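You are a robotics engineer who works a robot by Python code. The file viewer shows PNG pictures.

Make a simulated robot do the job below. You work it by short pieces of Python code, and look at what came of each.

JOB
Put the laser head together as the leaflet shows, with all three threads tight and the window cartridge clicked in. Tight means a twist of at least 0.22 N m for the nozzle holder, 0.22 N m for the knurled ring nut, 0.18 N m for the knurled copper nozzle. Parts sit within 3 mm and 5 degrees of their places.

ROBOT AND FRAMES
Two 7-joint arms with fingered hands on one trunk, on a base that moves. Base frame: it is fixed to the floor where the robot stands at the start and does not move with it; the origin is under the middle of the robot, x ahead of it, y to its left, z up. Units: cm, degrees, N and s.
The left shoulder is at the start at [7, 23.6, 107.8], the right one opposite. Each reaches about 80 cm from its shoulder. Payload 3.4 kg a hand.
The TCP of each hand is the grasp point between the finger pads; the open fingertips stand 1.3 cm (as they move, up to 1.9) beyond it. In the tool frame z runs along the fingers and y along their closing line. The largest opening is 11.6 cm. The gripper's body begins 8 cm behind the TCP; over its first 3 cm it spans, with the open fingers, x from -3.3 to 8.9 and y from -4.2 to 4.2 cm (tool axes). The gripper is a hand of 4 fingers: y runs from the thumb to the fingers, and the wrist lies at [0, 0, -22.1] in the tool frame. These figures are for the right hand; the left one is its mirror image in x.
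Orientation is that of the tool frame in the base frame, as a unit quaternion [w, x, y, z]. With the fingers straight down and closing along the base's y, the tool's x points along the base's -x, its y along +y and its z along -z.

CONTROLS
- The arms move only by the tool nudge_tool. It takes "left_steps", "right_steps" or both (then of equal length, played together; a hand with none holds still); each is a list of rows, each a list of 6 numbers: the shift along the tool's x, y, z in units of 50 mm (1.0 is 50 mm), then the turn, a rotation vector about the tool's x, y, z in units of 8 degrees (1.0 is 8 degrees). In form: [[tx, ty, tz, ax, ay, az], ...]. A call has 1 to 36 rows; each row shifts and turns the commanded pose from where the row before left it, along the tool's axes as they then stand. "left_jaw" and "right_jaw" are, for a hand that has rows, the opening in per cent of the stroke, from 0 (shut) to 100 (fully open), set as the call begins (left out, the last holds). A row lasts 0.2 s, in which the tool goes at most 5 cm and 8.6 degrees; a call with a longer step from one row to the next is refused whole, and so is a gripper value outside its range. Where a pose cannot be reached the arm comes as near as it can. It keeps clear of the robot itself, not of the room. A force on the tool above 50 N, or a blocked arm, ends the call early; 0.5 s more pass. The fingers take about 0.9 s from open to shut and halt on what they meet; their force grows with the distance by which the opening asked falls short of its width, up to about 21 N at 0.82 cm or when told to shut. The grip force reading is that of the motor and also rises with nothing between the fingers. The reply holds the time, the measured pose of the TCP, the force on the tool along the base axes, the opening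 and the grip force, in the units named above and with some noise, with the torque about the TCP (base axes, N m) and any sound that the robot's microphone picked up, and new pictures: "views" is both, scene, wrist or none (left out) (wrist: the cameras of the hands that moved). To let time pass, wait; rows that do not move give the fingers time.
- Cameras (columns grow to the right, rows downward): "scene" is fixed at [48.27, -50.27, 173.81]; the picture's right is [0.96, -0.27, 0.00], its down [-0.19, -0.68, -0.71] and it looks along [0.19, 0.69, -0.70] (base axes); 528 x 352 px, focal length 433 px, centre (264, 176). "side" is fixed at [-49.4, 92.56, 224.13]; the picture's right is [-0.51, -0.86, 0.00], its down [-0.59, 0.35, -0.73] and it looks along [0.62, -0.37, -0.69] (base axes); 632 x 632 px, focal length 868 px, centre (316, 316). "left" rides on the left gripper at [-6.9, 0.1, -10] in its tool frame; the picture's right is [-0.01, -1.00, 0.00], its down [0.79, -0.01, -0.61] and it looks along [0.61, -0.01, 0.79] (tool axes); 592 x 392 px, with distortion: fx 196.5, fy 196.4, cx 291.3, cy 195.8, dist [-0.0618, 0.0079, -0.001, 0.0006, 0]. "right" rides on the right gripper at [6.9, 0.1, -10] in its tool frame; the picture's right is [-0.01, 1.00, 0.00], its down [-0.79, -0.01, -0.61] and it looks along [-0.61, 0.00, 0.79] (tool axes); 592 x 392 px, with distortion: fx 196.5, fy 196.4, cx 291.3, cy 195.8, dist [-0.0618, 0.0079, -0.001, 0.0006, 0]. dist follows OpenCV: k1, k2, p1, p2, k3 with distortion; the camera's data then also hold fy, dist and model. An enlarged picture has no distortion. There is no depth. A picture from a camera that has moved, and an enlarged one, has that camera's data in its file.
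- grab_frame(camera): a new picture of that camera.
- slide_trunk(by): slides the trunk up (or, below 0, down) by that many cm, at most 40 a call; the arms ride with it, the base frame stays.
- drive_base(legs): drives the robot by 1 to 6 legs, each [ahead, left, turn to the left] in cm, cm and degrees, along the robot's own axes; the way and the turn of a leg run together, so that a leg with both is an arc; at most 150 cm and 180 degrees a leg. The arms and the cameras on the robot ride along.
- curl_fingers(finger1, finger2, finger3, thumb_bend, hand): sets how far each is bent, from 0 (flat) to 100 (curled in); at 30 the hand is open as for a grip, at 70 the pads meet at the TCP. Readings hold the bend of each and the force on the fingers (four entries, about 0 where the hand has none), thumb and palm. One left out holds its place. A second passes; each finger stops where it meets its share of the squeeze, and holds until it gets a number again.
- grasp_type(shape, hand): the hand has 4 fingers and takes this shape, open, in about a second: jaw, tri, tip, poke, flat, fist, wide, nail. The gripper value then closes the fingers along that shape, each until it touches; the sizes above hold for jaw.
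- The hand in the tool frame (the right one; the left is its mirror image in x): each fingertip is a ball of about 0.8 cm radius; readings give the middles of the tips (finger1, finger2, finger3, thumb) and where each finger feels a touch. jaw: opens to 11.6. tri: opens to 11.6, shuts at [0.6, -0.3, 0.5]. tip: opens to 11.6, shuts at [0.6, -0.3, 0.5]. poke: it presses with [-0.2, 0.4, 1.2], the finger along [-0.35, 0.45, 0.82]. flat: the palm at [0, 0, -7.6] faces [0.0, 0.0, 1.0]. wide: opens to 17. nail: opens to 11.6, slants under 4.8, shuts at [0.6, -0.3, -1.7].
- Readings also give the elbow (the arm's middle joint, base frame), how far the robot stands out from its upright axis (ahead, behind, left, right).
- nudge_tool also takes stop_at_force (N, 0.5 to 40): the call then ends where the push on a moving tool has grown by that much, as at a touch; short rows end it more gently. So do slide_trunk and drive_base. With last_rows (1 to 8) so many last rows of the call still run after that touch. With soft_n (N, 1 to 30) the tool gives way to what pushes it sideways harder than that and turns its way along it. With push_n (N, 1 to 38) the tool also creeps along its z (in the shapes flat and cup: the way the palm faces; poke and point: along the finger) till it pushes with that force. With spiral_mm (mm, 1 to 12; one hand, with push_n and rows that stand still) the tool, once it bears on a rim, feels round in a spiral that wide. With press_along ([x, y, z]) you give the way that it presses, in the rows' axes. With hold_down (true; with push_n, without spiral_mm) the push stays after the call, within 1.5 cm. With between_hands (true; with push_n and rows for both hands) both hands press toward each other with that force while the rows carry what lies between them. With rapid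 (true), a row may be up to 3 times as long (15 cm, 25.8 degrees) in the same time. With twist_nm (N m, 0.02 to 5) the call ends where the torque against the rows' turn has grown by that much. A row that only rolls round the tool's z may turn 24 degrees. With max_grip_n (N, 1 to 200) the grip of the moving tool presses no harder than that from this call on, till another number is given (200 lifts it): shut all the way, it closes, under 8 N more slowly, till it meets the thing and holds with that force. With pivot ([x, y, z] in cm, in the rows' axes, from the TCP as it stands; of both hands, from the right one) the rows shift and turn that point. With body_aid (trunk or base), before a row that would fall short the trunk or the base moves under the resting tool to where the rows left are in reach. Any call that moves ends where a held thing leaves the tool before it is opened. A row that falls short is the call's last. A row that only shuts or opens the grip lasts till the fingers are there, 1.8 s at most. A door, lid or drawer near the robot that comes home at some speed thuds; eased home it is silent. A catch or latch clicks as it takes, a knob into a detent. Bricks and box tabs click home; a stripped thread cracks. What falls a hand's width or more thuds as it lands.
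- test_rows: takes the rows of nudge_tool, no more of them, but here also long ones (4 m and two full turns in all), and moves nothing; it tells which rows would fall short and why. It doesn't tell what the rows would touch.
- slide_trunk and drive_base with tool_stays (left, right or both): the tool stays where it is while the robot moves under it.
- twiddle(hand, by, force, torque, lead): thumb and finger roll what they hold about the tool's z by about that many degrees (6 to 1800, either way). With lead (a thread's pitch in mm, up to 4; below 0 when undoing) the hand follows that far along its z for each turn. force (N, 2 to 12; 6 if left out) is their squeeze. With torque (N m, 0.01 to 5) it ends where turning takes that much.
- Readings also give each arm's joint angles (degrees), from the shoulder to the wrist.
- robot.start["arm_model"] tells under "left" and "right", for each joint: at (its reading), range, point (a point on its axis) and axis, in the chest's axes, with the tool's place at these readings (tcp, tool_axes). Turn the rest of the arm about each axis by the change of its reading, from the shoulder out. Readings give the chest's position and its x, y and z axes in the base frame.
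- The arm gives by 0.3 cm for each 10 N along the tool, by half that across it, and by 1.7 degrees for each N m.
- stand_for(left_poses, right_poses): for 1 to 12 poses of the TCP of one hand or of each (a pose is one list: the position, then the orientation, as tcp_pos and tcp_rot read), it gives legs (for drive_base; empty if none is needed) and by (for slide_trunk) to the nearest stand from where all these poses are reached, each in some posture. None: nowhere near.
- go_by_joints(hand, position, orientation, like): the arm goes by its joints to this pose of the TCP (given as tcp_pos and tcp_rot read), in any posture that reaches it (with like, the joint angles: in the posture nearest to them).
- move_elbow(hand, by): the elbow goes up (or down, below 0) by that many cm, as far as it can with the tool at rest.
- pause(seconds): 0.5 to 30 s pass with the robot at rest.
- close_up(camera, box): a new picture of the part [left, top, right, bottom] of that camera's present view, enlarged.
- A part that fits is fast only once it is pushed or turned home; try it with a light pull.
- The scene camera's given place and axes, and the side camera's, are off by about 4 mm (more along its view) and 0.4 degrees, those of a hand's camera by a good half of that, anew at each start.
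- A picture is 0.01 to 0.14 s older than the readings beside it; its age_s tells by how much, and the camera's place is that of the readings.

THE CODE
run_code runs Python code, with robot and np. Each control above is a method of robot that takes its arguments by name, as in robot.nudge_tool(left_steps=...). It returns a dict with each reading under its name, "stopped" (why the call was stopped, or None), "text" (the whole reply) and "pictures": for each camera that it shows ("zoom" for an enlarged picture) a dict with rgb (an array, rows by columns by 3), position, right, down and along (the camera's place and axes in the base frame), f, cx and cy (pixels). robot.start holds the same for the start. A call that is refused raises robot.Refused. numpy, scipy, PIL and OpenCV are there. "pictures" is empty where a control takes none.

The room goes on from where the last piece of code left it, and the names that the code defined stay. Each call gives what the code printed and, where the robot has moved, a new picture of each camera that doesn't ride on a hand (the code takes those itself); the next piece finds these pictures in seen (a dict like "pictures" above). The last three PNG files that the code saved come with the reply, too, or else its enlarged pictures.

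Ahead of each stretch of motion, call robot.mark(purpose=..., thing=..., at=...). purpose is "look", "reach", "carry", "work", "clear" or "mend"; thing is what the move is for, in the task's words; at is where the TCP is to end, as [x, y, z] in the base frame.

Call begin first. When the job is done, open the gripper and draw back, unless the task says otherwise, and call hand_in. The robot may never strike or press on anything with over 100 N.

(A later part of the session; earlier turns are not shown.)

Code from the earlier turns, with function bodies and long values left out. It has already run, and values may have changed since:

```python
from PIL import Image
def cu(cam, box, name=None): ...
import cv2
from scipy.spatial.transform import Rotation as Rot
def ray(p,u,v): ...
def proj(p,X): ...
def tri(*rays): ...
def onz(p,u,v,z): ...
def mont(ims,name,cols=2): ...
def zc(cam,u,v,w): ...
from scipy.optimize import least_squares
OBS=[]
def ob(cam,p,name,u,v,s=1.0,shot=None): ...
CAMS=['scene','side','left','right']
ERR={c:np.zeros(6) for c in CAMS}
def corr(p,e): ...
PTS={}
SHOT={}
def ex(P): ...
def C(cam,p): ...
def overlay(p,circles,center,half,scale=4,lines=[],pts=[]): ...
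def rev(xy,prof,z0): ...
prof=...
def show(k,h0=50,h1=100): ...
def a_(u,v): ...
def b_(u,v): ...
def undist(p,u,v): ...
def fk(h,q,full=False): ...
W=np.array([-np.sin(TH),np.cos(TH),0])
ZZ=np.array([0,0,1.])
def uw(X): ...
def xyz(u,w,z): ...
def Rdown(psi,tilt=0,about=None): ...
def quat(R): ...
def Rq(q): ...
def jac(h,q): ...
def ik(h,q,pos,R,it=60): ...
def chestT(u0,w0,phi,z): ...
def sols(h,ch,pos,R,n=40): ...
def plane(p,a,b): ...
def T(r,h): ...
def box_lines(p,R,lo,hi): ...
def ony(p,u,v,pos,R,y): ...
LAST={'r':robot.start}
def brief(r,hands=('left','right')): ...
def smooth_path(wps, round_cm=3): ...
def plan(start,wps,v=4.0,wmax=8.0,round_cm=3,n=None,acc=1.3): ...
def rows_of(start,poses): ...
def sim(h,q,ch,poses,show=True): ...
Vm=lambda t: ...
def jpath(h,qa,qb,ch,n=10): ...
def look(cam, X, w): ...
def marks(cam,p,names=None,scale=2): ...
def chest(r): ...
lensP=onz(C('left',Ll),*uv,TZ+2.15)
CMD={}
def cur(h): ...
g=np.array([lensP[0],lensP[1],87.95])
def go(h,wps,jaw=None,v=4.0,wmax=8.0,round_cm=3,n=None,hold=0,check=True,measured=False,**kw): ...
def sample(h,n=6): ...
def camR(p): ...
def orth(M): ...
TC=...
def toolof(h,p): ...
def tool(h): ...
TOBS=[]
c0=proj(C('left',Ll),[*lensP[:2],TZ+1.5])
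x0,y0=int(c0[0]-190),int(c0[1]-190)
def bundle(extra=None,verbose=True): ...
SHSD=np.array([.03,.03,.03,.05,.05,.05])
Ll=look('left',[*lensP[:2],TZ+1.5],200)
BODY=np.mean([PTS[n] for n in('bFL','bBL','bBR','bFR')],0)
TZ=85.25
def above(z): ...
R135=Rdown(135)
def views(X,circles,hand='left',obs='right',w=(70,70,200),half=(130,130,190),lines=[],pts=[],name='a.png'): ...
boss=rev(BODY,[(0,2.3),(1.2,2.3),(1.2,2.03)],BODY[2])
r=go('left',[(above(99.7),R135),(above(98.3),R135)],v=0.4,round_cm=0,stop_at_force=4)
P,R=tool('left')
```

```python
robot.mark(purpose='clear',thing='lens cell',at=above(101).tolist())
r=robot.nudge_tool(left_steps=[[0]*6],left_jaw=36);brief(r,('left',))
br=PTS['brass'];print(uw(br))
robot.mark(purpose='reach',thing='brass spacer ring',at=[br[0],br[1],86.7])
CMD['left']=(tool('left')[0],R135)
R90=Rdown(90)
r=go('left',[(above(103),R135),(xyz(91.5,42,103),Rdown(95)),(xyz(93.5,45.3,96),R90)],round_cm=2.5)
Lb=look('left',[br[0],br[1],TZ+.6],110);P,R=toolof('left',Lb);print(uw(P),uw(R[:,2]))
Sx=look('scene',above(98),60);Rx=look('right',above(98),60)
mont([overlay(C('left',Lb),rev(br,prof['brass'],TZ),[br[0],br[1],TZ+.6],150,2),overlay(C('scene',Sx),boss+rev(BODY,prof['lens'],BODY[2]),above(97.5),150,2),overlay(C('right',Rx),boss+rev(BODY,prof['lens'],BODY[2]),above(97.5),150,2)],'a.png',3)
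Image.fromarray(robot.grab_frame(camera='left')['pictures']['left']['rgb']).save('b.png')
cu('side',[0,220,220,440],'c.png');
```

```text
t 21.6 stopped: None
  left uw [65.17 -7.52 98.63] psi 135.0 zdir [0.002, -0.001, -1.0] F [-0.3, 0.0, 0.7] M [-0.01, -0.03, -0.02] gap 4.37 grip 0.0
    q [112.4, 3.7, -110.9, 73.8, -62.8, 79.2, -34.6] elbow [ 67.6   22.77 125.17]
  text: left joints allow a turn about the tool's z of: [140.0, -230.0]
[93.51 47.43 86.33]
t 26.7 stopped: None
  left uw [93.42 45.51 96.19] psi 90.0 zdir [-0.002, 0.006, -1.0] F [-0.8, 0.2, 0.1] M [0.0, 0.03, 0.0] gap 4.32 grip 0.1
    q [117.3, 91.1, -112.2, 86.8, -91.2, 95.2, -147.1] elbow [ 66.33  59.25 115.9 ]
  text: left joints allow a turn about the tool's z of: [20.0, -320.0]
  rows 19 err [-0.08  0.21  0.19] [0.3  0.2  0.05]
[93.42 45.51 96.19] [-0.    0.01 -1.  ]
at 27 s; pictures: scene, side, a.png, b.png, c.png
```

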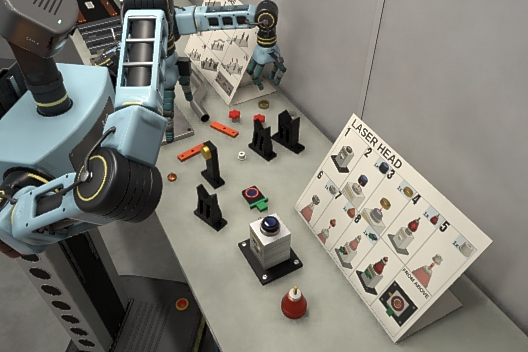

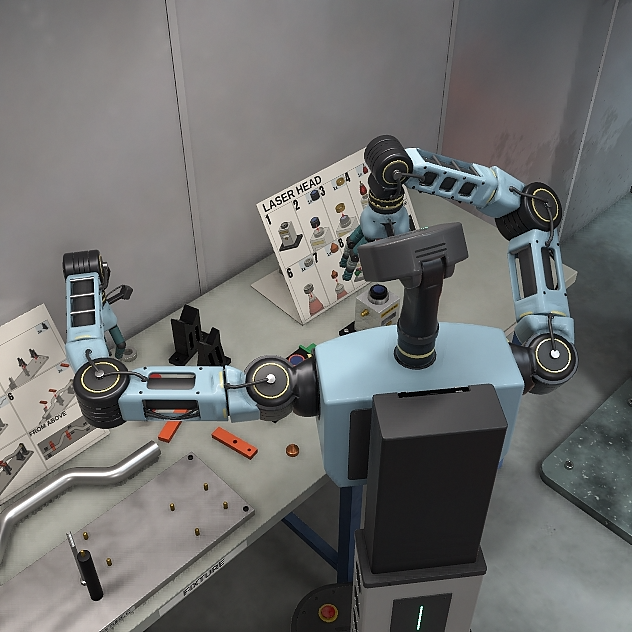

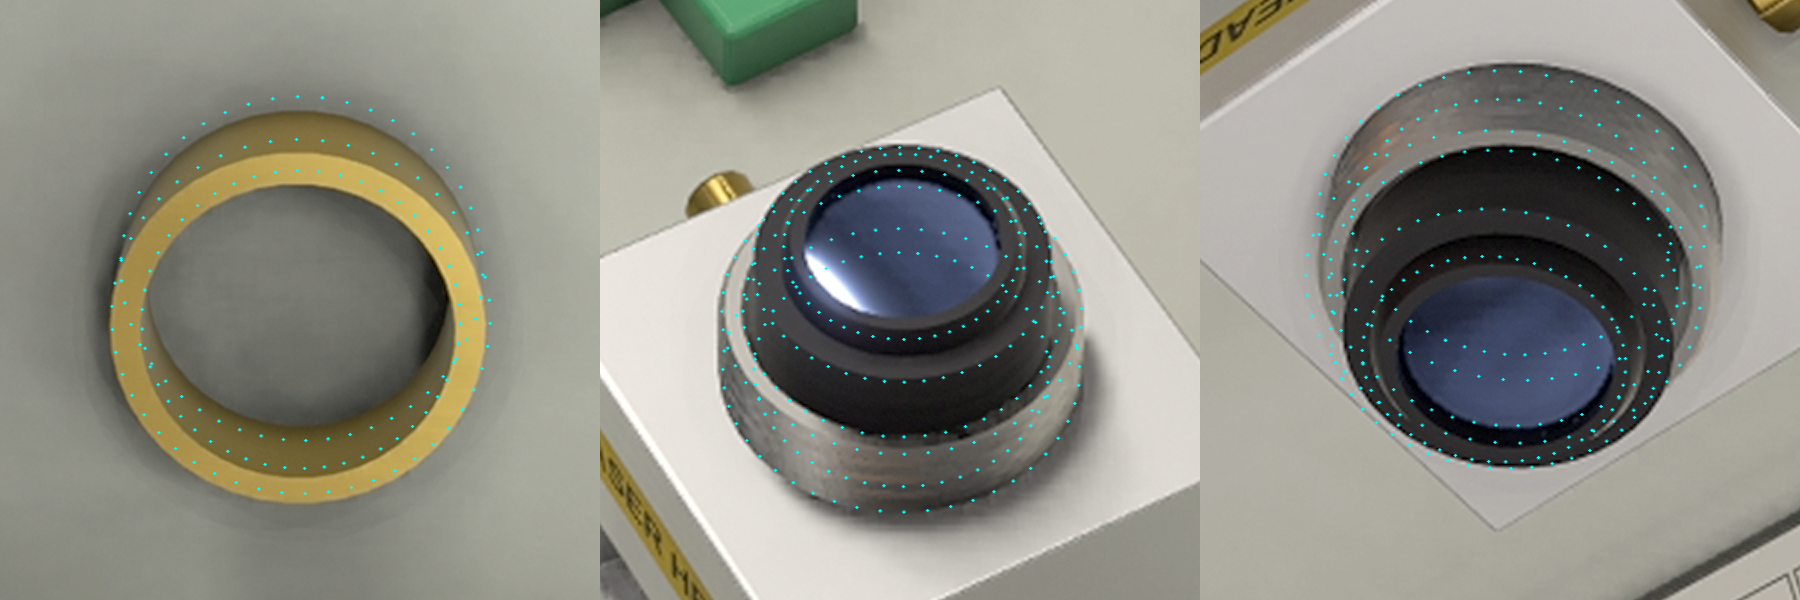

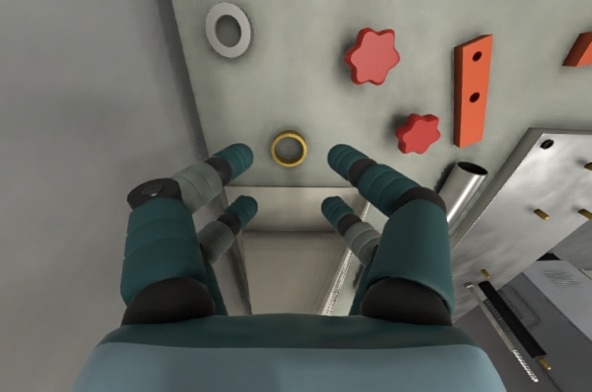

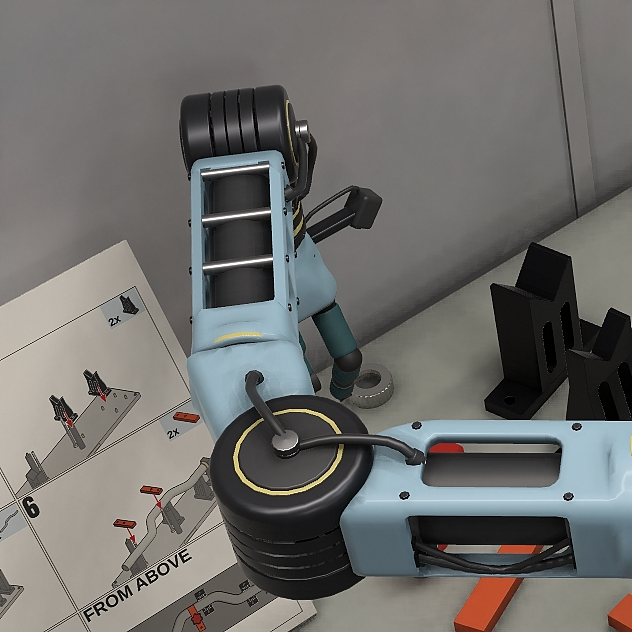

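```python
def ovpix(p,X,half,scale,u,v):
    c=proj(p,X);return int(c[0]-half)+(u-0.0)/scale,int(c[1]-half)+(v-0.0)/scale
uv=ovpix(C('left',Lb),[br[0],br[1],TZ+.6],150,2,298.5,328)
brP=onz(C('left',Lb),*uv,TZ+1.15);print(uw(brP))
Ln=look('left',PTS['nut'],110)
Image.fromarray(overlay(C('left',Ln),rev(PTS['nut'],prof['nut'],TZ),PTS['nut'],190,2)).save('b.png')
Rg=Rdown(90,2)
gb=np.array([brP[0],brP[1],86.62])
CMD['left']=(P,R90)
r=go('left',[(gb+[0,0,3.5]-0.3*W,Rg),(gb,Rg)],v=2,round_cm=1.5,jaw=34)
Lb2=look('left',[*brP[:2],TZ+.6],200);P,R=toolof('left',Lb2);print(uw(P),uw(R[:,2]),r['left_finger forces'])
Image.fromarray(overlay(C('left',Lb2),rev(brP,prof['brass'],TZ),[*brP[:2],TZ+.6],190,2,pts=[P+R@np.array(t) for t in r['left_fingertips']])).save('a.png')
```

```text
[93.54 47.47 86.4 ]
t 28.4 stopped: None
  left uw [93.49 47.26 86.62] psi 90.1 zdir [-0.005, 0.035, -0.999] F [-0.5, 0.6, -0.4] M [-0.01, -0.02, -0.02] gap 3.85 grip 0.0
    q [106.4, 90.8, -118.3, 84.5, -90.8, 79.1, -148.9] elbow [ 66.3   59.53 115.2 ]
  text: left joints allow a turn about the tool's z of: [20.0, -320.0]
  rows 7 err [-0.05 -0.21  0.  ] [-0.07  0.24  0.14]
[93.38 47.36 86.7 ] [-0.    0.03 -1.  ] [0.1, 0.0, 0.0, 0.1, 0.0, 0.1]
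at 28 s; pictures: scene, side, b.png, a.png
```

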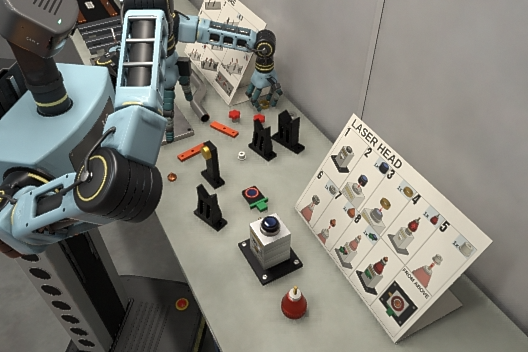

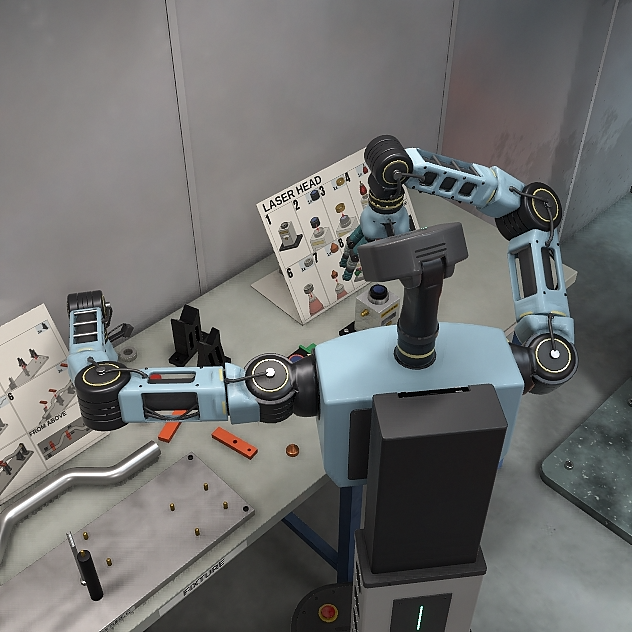

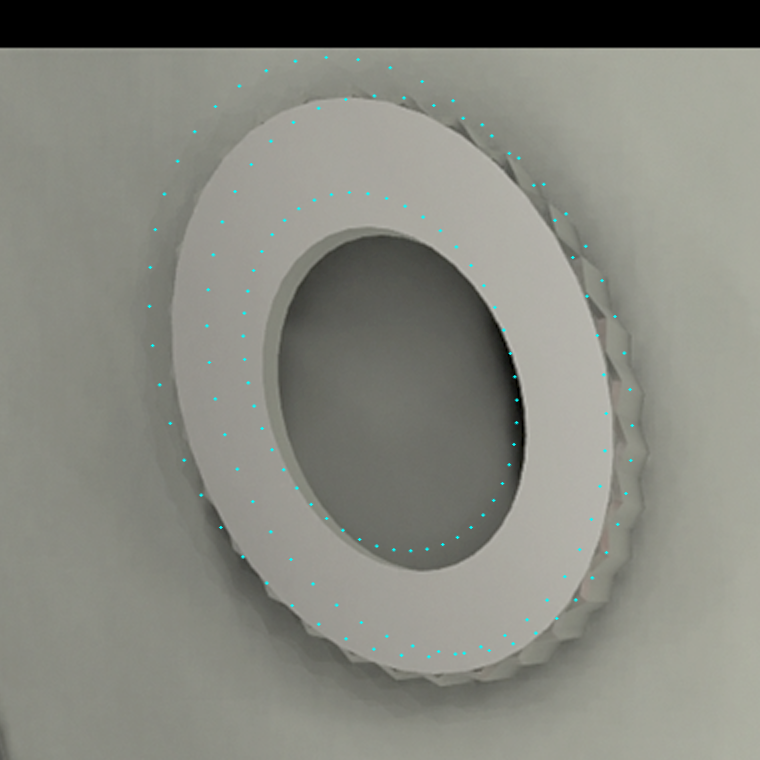

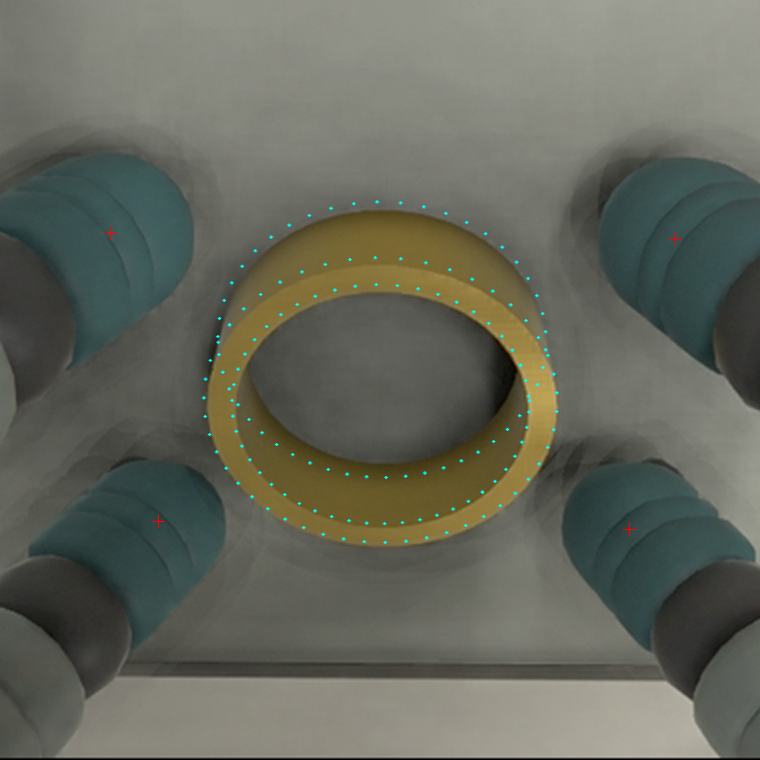

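```python
nutuv=ovpix(C('left',Ln),PTS['nut'],190,2,394,399);ob('left',Ln,'nut',*nutuv,2);print('nut',uw(onz(C('left',Ln),*nutuv,TZ+1.3)))
CMD['left']=(P,R)
r=go('left',[(xyz(93.53,47.53,86.58),R)],check=False)
r=robot.nudge_tool(left_steps=[[0]*6],left_jaw=0,max_grip_n=9);brief(r,('left',));print(r['left_fingertips'],r['left_finger forces'])
Lb2=look('left',[*brP[:2],TZ+.6],200);P,R=toolof('left',Lb2);print(uw(P),uw(R[:,2]))
prof['brass']=[(0,1.88),(1.18,1.88),(1.18,1.58)]
Image.fromarray(overlay(C('left',Lb2),rev(P,prof['brass'],TZ),[*brP[:2],TZ+.6],190,2,pts=[P+R@np.array(t) for t in r['left_fingertips']])).save('a.png')
```

```text
nut [98.37 37.32 86.55]
t 29.2 stopped: None
  left uw [93.73 47.56 86.5 ] psi 90.0 zdir [-0.002, 0.034, -0.999] F [0.9, -1.0, 1.7] M [-0.07, -0.03, 0.01] gap 3.85 grip 0.3
    q [106.1, 90.7, -118.4, 83.8, -90.5, 78.6, -149.5] elbow [ 66.52  59.26 114.96]
  text: left joints allow a turn about the tool's z of: [20.0, -320.0]
  rows 1 err [ 0.2   0.03 -0.08] [ 0.21 -0.09 -0.3 ]
t 30.0 stopped: None
  left uw [93.74 47.55 86.53] psi 90.1 zdir [-0.002, 0.034, -0.999] F [-0.3, 0.0, 1.5] M [-0.02, 0.0, 0.02] gap 1.66 grip 0.7
    q [106.1, 90.7, -118.4, 83.8, -90.5, 78.7, -149.4] elbow [ 66.52  59.26 114.96]
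  text: left joints allow a turn about the tool's z of: [20.0, -320.0]
[[-1.85, 1.89, 0.5], [1.86, 1.93, 0.54], [1.99, -1.68, 0.49], [-1.9, -1.6, 0.48]] [1.5, 1.0, 0.8, 0.0, 2.0, 0.0]
[93.55 47.43 86.49] [-0.    0.03 -1.  ]
at 30 s; pictures: scene, side, a.png
```

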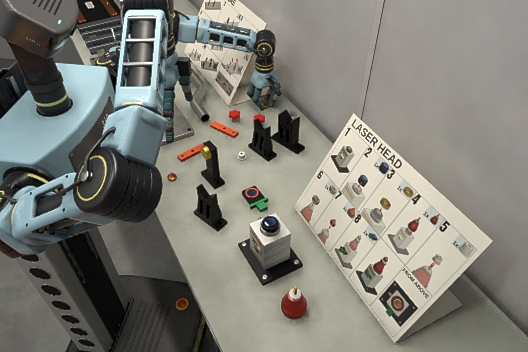

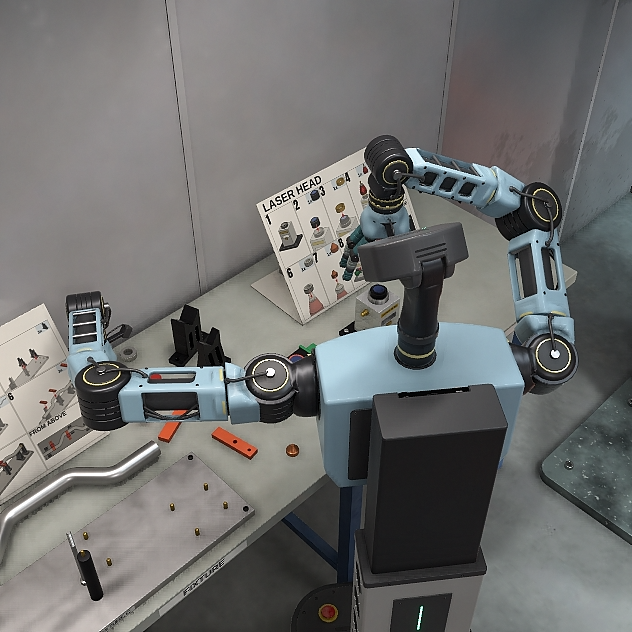

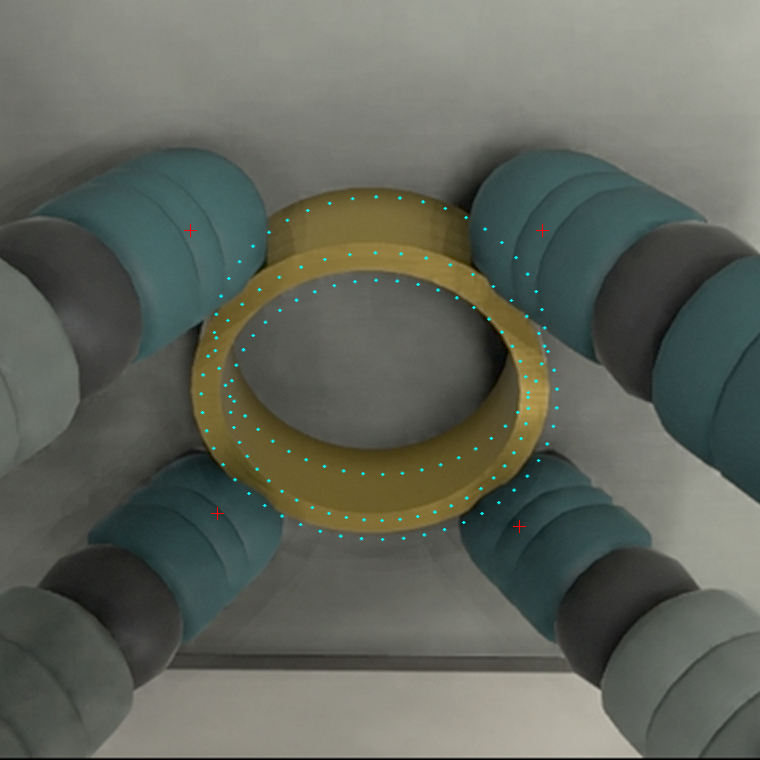

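```python
r=robot.pause(seconds=0.5);brief(r,('left',));print(r['left_fingertips'],r['left_finger forces'])
Lb2=look('left',[*brP[:2],TZ+.6],200);P,R=toolof('left',Lb2);print(uw(P),uw(R[:,2]))
Image.fromarray(overlay(C('left',Lb2),rev(P,prof['brass'],TZ),[*brP[:2],TZ+.6],190,2,pts=[P+R@np.array(t) for t in r['left_fingertips']])).save('a.png')
```

```text
t 30.5 stopped: None
  left uw [93.77 47.55 86.49] psi 90.1 zdir [-0.002, 0.034, -0.999] F [-0.9, 0.4, 0.2] M [0.0, -0.06, 0.01] gap 1.61 grip 8.8
    q [106.1, 90.7, -118.4, 83.8, -90.6, 78.7, -149.4] elbow [ 66.52  59.26 114.96]
[[-1.99, 1.7, 0.48], [1.99, 1.7, 0.35], [1.83, -1.51, 0.39], [-1.89, -1.4, 0.4]] [8.4, 7.4, 7.5, 0.0, 6.6, 0.0]
[93.59 47.44 86.45] [-0.    0.03 -1.  ]
at 31 s; pictures: scene, side, a.png
```

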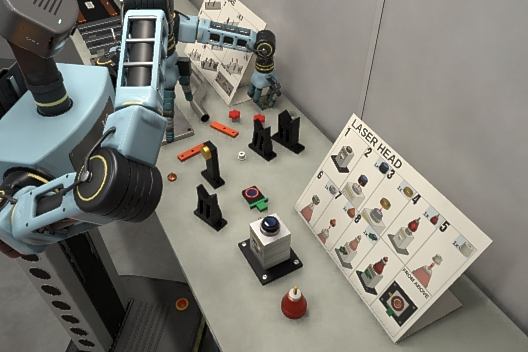

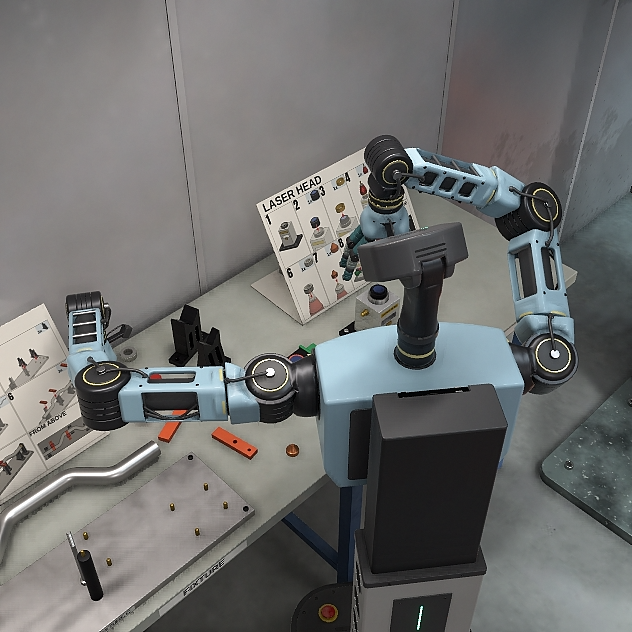

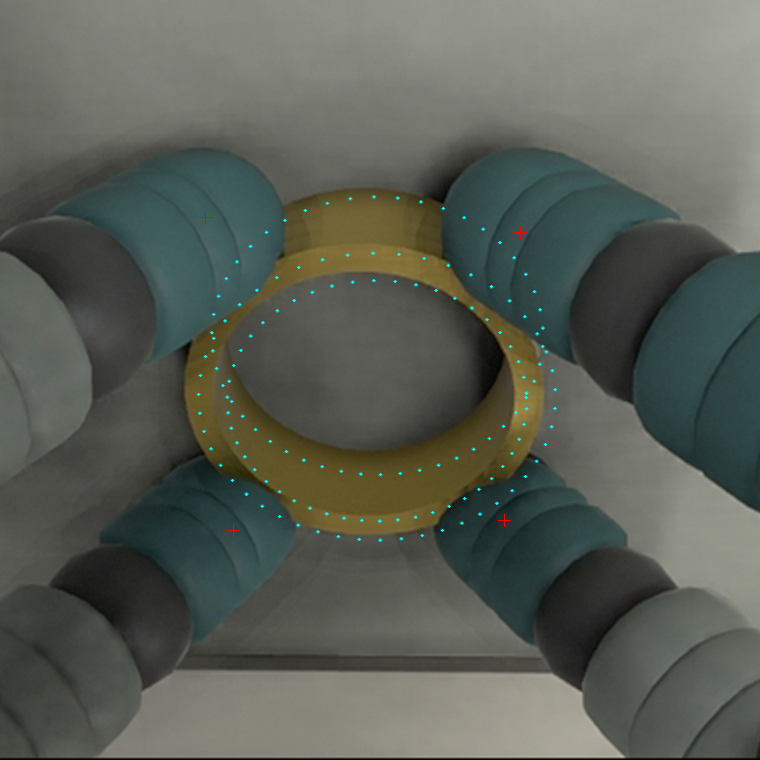

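```python
uv=ovpix(C('left',Lb2),[*brP[:2],TZ+.6],190,2,365,389)
top=onz(C('left',Lb2),*uv,TZ+1.18);bot=top-[0,0,1.18]
OFF=R.T@(bot-P);AX=R.T@ZZ;print('bottom centre in tool',OFF,AX)
def Rz(d): return Rot.from_euler('z',d,degrees=True).as_matrix()
Rp=Rz(35)@R
def tcp_for(botpos,Rp): return botpos-Rp@OFF
robot.mark(purpose='carry',thing='brass spacer ring',at=tcp_for(above(98.27),Rp).tolist())
CMD['left']=(P,R)
r=go('left',[(P+[0,0,3],R),(xyz(92.5,44.5,95),R),(xyz(88,37,103),Rz(5)@R),(tcp_for(above(102),Rp),Rp),(tcp_for(above(99.3),Rp),Rp)],round_cm=2)
P,R=tool('left');b=P+R@OFF;print('ring bottom',uw(b),uw(R@AX))
lensC=rev(BODY,[(2.15,1.9),(2.5,1.5)],BODY[2])
V=views(above(99),lensC+rev(b,prof['brass'],b[2]),w=(60,60,200))
```

```text
bottom centre in tool [-0.31  0.13  1.19] [ 0.03 -0.   -1.  ]
t 31.9 stopped: stopped in row 5 (left hand): the held thing left the tool; the commanded pose is now the measured one
  left uw [93.06 46.05 92.32] psi 90.1 zdir [-0.001, 0.03, -1.0] F [0.5, -0.1, -0.1] M [-0.02, 0.01, 0.0] gap 0.04 grip 0.2
    q [108.1, 92.2, -109.4, 88.8, -92.2, 89.6, -146.0] elbow [ 65.82  59.61 115.43]
  text: left joints allow a turn about the tool's z of: [20.0, -310.0] | stopped in row 5 (left hand): the held thing left the tool; the commanded pose is now the measured one
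ring bottom [93.06 45.56 91.18] [-0.  0.  1.]
at 32 s; pictures: scene, side, a.png
```

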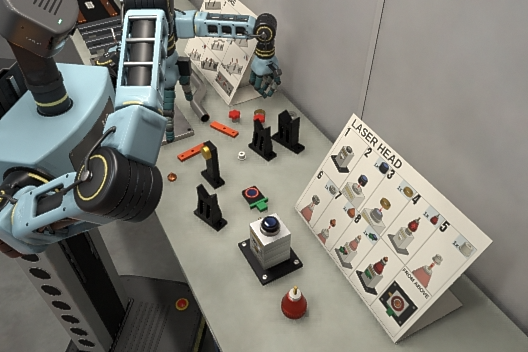

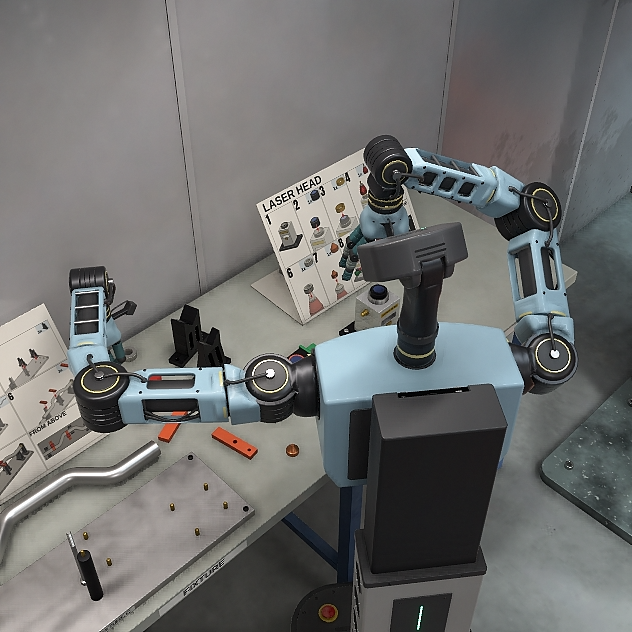

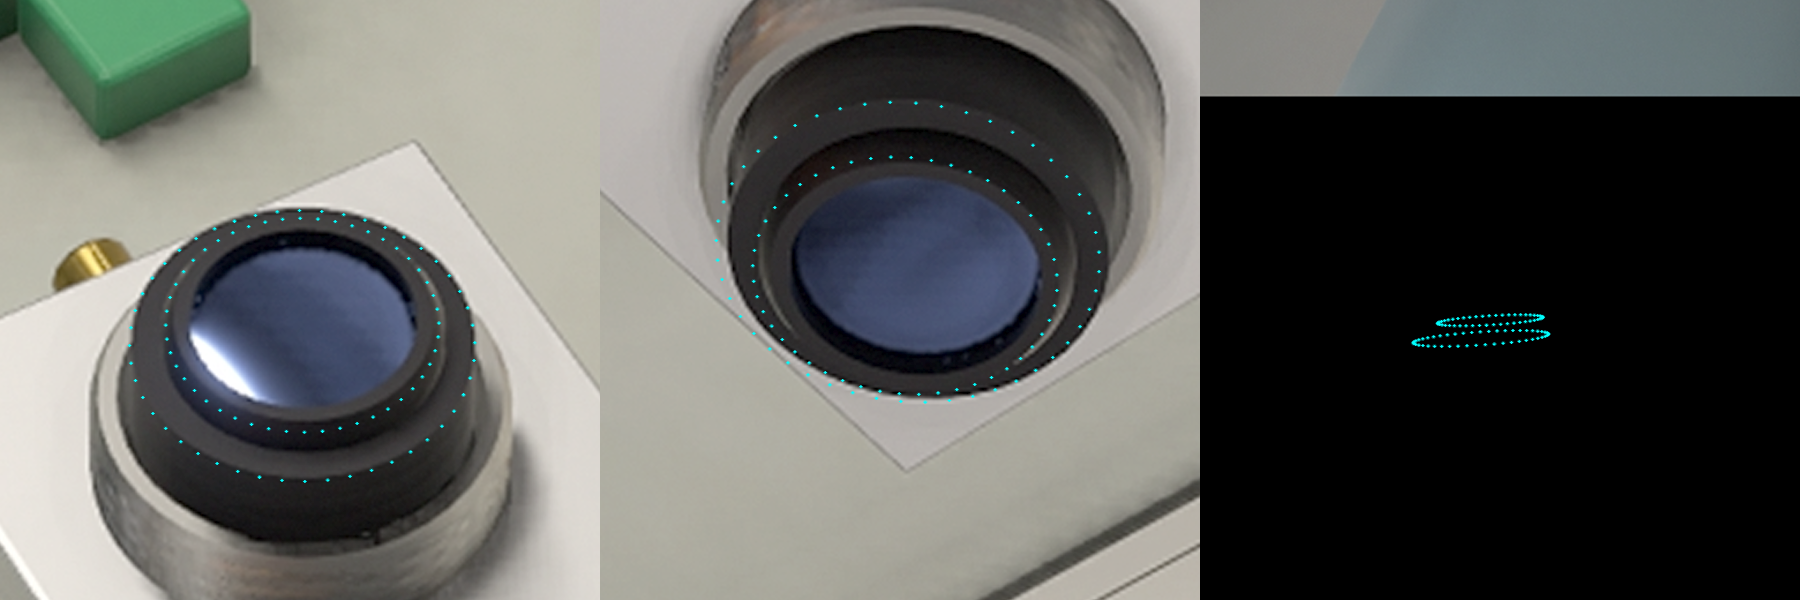

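```python
Image.fromarray(robot.grab_frame(camera='left')['pictures']['left']['rgb']).resize((1184,784),Image.LANCZOS).save('a.png')
Sx=cu('scene',[215,75,305,135]);Image.fromarray(Sx['rgb']).resize((1056,704),Image.LANCZOS).save('b.png')
Rx=cu('right',[440,90,560,190]);Image.fromarray(marks('right',Rx)).save('c.png')
print(LAST['r']['text'])
```

```text
clock: 31.9
left_tcp_pos: [79.91, 66.29, 92.32]
left_tcp_rot: [-0.012, 0.619, 0.785, 0.009]
left_ft_force: [0.5, -0.1, -0.1]
left_moment: [-0.02, 0.01, 0.0]
left_finger_gap: 0.04
left_grip_force: 0.2
left_shape: jaw
left_bend: [70.0, 69.0, 70.0, 70.0]
left_finger forces: [0.1, 0.0, 0.1, 0.0, 0.0, 0.0]
left_fingertips: [[-1.9, 0.73, 0.39], [1.94, 0.93, 0.41], [1.92, -0.73, 0.44], [-1.86, -0.83, 0.39]]
left_joint angles: [108.1, 92.2, -109.4, 88.8, -92.2, 89.6, -146.0]
left_elbow: [50.28, 73.2, 115.43]
right_tcp_pos: [48.39, 20.19, 122.67]
right_tcp_rot: [-0.002, 0.205, 0.979, -0.002]
right_ft_force: [-0.6, -0.6, 0.7]
right_moment: [-0.01, 0.02, 0.02]
right_finger_gap: 11.58
right_grip_force: 0.1
right_shape: jaw
right_bend: [30.0, 30.0, 30.0, 30.0]
right_finger forces: [0.0, 0.0, 0.0, 0.0, 0.0, 0.1]
right_fingertips: [[1.83, 6.59, 0.5], [-1.85, 6.6, 0.52], [-1.89, -6.63, 0.46], [1.87, -6.49, 0.48]]
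right_joint angles: [119.4, 9.2, -63.5, 93.5, -55.5, 115.4, -170.6]
right_elbow: [39.19, -5.28, 130.42]
left joints allow a turn about the tool's z of: [20.0, -310.0]
trunk travel left (down, up): [-66.5, 27.5]
robot x, y, heading: [21.43, 29.73, -23.7]
stands out: [45.7, 26.3, 61.7, 31.5]
chest position: [21.93, 30.24, 115.94]
chest axes: [[0.9153, -0.4027, -0.002], [0.4027, 0.9153, -0.0029], [0.003, 0.0018, 1.0]]
stopped in row 5 (left hand): the held thing left the tool; the commanded pose is now the measured one
at 32 s; pictures: a.png, b.png, c.png
```

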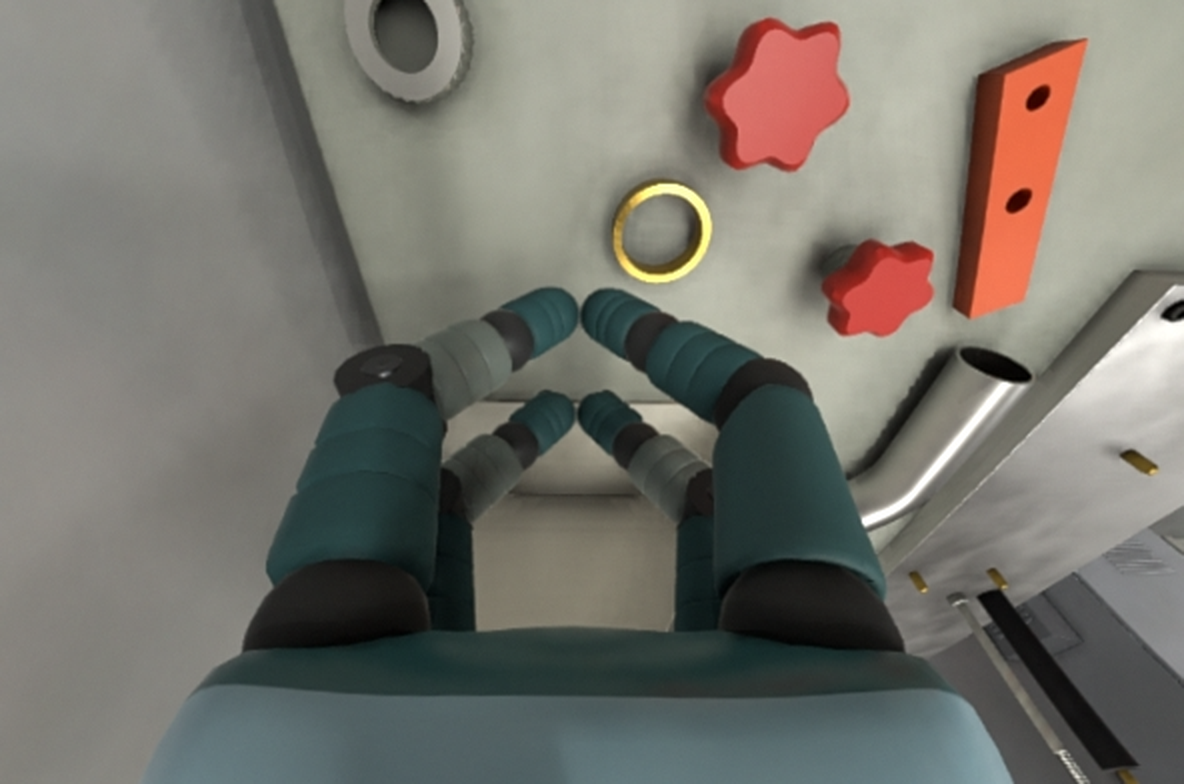

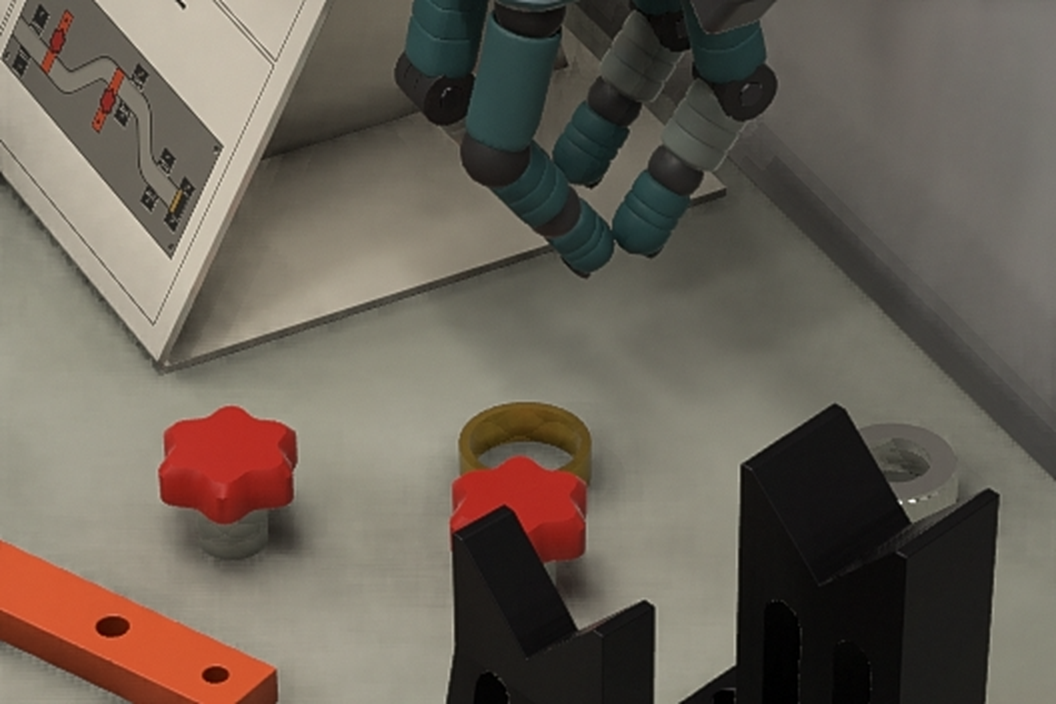

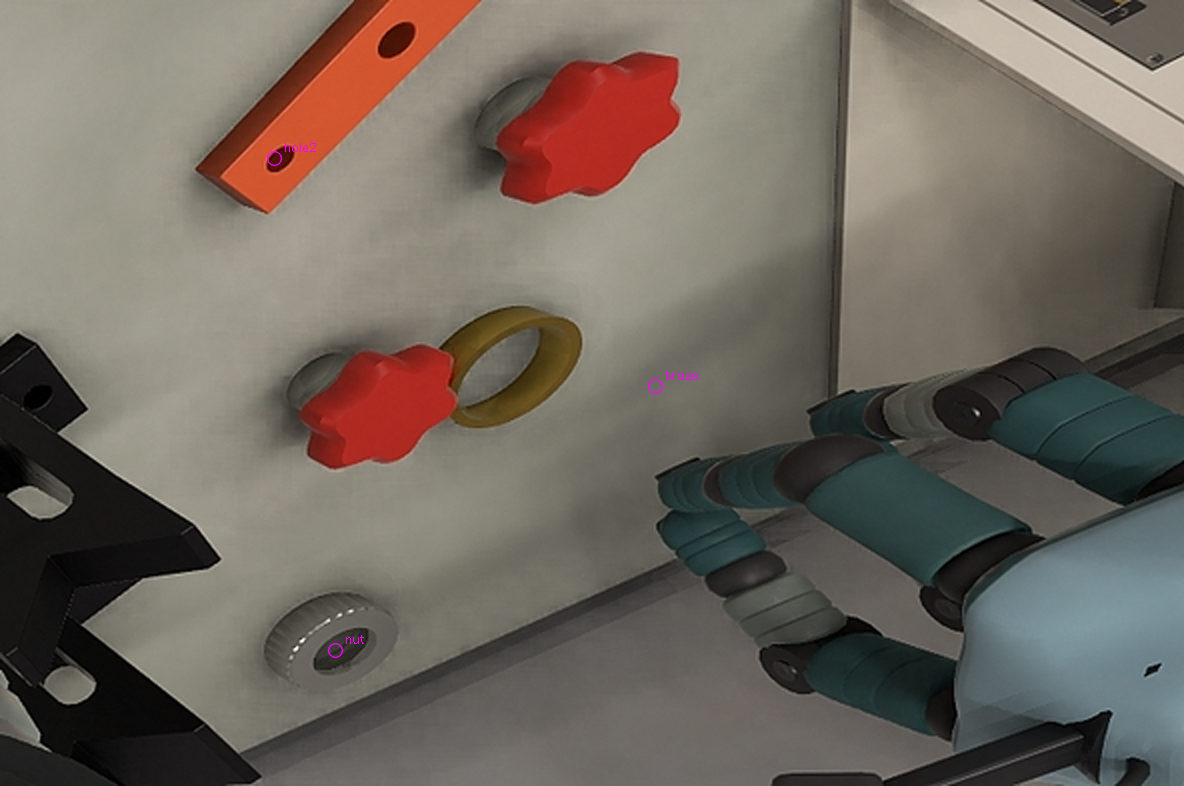

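```python
robot.mark(purpose='mend',thing='brass spacer ring',at=xyz(90.3,43.3,86.5).tolist())
r=robot.grasp_type(shape='nail',hand='left');brief(r,('left',));print(r['left_fingertips'],r['left_bend'])
CMD.pop('left',None)
def fit_circle(p,uvs,z):
    Q=np.array([onz(p,u,v,z)[:2] for u,v in uvs]);A=np.c_[2*Q,np.ones(len(Q))];s=np.linalg.lstsq(A,(Q**2).sum(1),rcond=None)[0]
    return s[:2],np.sqrt(s[2]+s[0]**2+s[1]**2)
def edge_fit(p,circles,xy0,search=0.35,zs=None,mask=None,verbose=True):
    # circles: (z,r,a0,a1) arcs in degrees measured from the direction toward the camera; maximise edge strength over an xy shift
    g=cv2.GaussianBlur(p['rgb'].astype(np.float32),(0,0),1.2)
    gx=cv2.Sobel(g,cv2.CV_32F,1,0);gy=cv2.Sobel(g,cv2.CV_32F,0,1)
    az=np.arctan2(p['position'][1]-xy0[1],p['position'][0]-xy0[0])
    Pn=[];Tn=[]
    for z,r_,a0,a1 in circles:
        t=az+np.radians(np.arange(a0,a1,3.));Pn.append(np.stack([r_*np.cos(t),r_*np.sin(t),z+0*t],1));Tn.append(np.stack([-np.sin(t),np.cos(t),0*t],1))
    Pn=np.vstack(Pn);Tn=np.vstack(Tn)
    def score(xy):
        X=Pn+[xy[0],xy[1],0];uv=proj(p,X);t=proj(p,X+0.01*Tn)-uv;t/=np.linalg.norm(t,axis=1)[:,None]
        mx=uv[:,0].astype(np.float32)[None];my=uv[:,1].astype(np.float32)[None]
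        a=cv2.remap(gx,mx,my,cv2.INTER_LINEAR)[0];b=cv2.remap(gy,mx,my,cv2.INTER_LINEAR)[0]
        return np.mean(np.sqrt(np.linalg.norm(a*t[:,1:2]-b*t[:,0:1],axis=1)))
    best=np.array(xy0[:2],float)
    for s,st_ in((search,search/10),(search/8,search/60)):
        gs=np.arange(-s,s+1e-9,st_);cands=[best+[a,b] for a in gs for b in gs];sc_=[score(c) for c in cands];best=cands[int(np.argmax(sc_))]
    if verbose: print('edge fit',uw(best)[:2],'score %.1f'%max(sc_))
    return best
g0=xyz(90.3,43.3,TZ+.6)
Lb3=look('left',g0,110);q=C('left',Lb3)
xy=edge_fit(q,[(TZ+1.18,1.88,0,360),(TZ+1.18,1.58,0,360)],g0,1.2)
Sx=look('scene',g0,60);Rx=look('right',g0,60)
mont([overlay(q,rev(xy,prof['brass'],TZ),[*xy,TZ+.6],150,2),overlay(C('scene',Sx),rev(xy,prof['brass'],TZ),[*xy,TZ+.6],100,3),overlay(C('right',Rx),rev(xy,prof['brass'],TZ),[*xy,TZ+.6],100,3)],'a.png',3)
Image.fromarray(robot.grab_frame(camera='left')['pictures']['left']['rgb']).resize((1184,784),Image.LANCZOS).save('b.png')
Sx=cu('scene',[215,55,315,122]);Image.fromarray(Sx['rgb']).resize((1056,704),Image.LANCZOS).save('c.png')
```

```text
t 32.8 stopped: None
  left uw [93.01 45.86 92.5 ] psi 90.1 zdir [0.001, 0.031, -1.0] F [0.5, 0.2, 0.0] M [0.01, 0.01, 0.01] gap 11.43 grip 0.0
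    q [108.1, 92.2, -109.4, 88.9, -92.3, 89.5, -145.9] elbow [ 65.82  59.61 115.43]
[[-1.91, 6.06, 0.64], [1.91, 6.36, 0.6], [1.91, -6.17, 0.64], [-1.75, -6.31, 0.59]] [33.0, 32.0, 33.0, 31.0]
edge fit [89.95 43.43] score 15.4
at 33 s; pictures: scene, side, a.png, b.png, c.png
```

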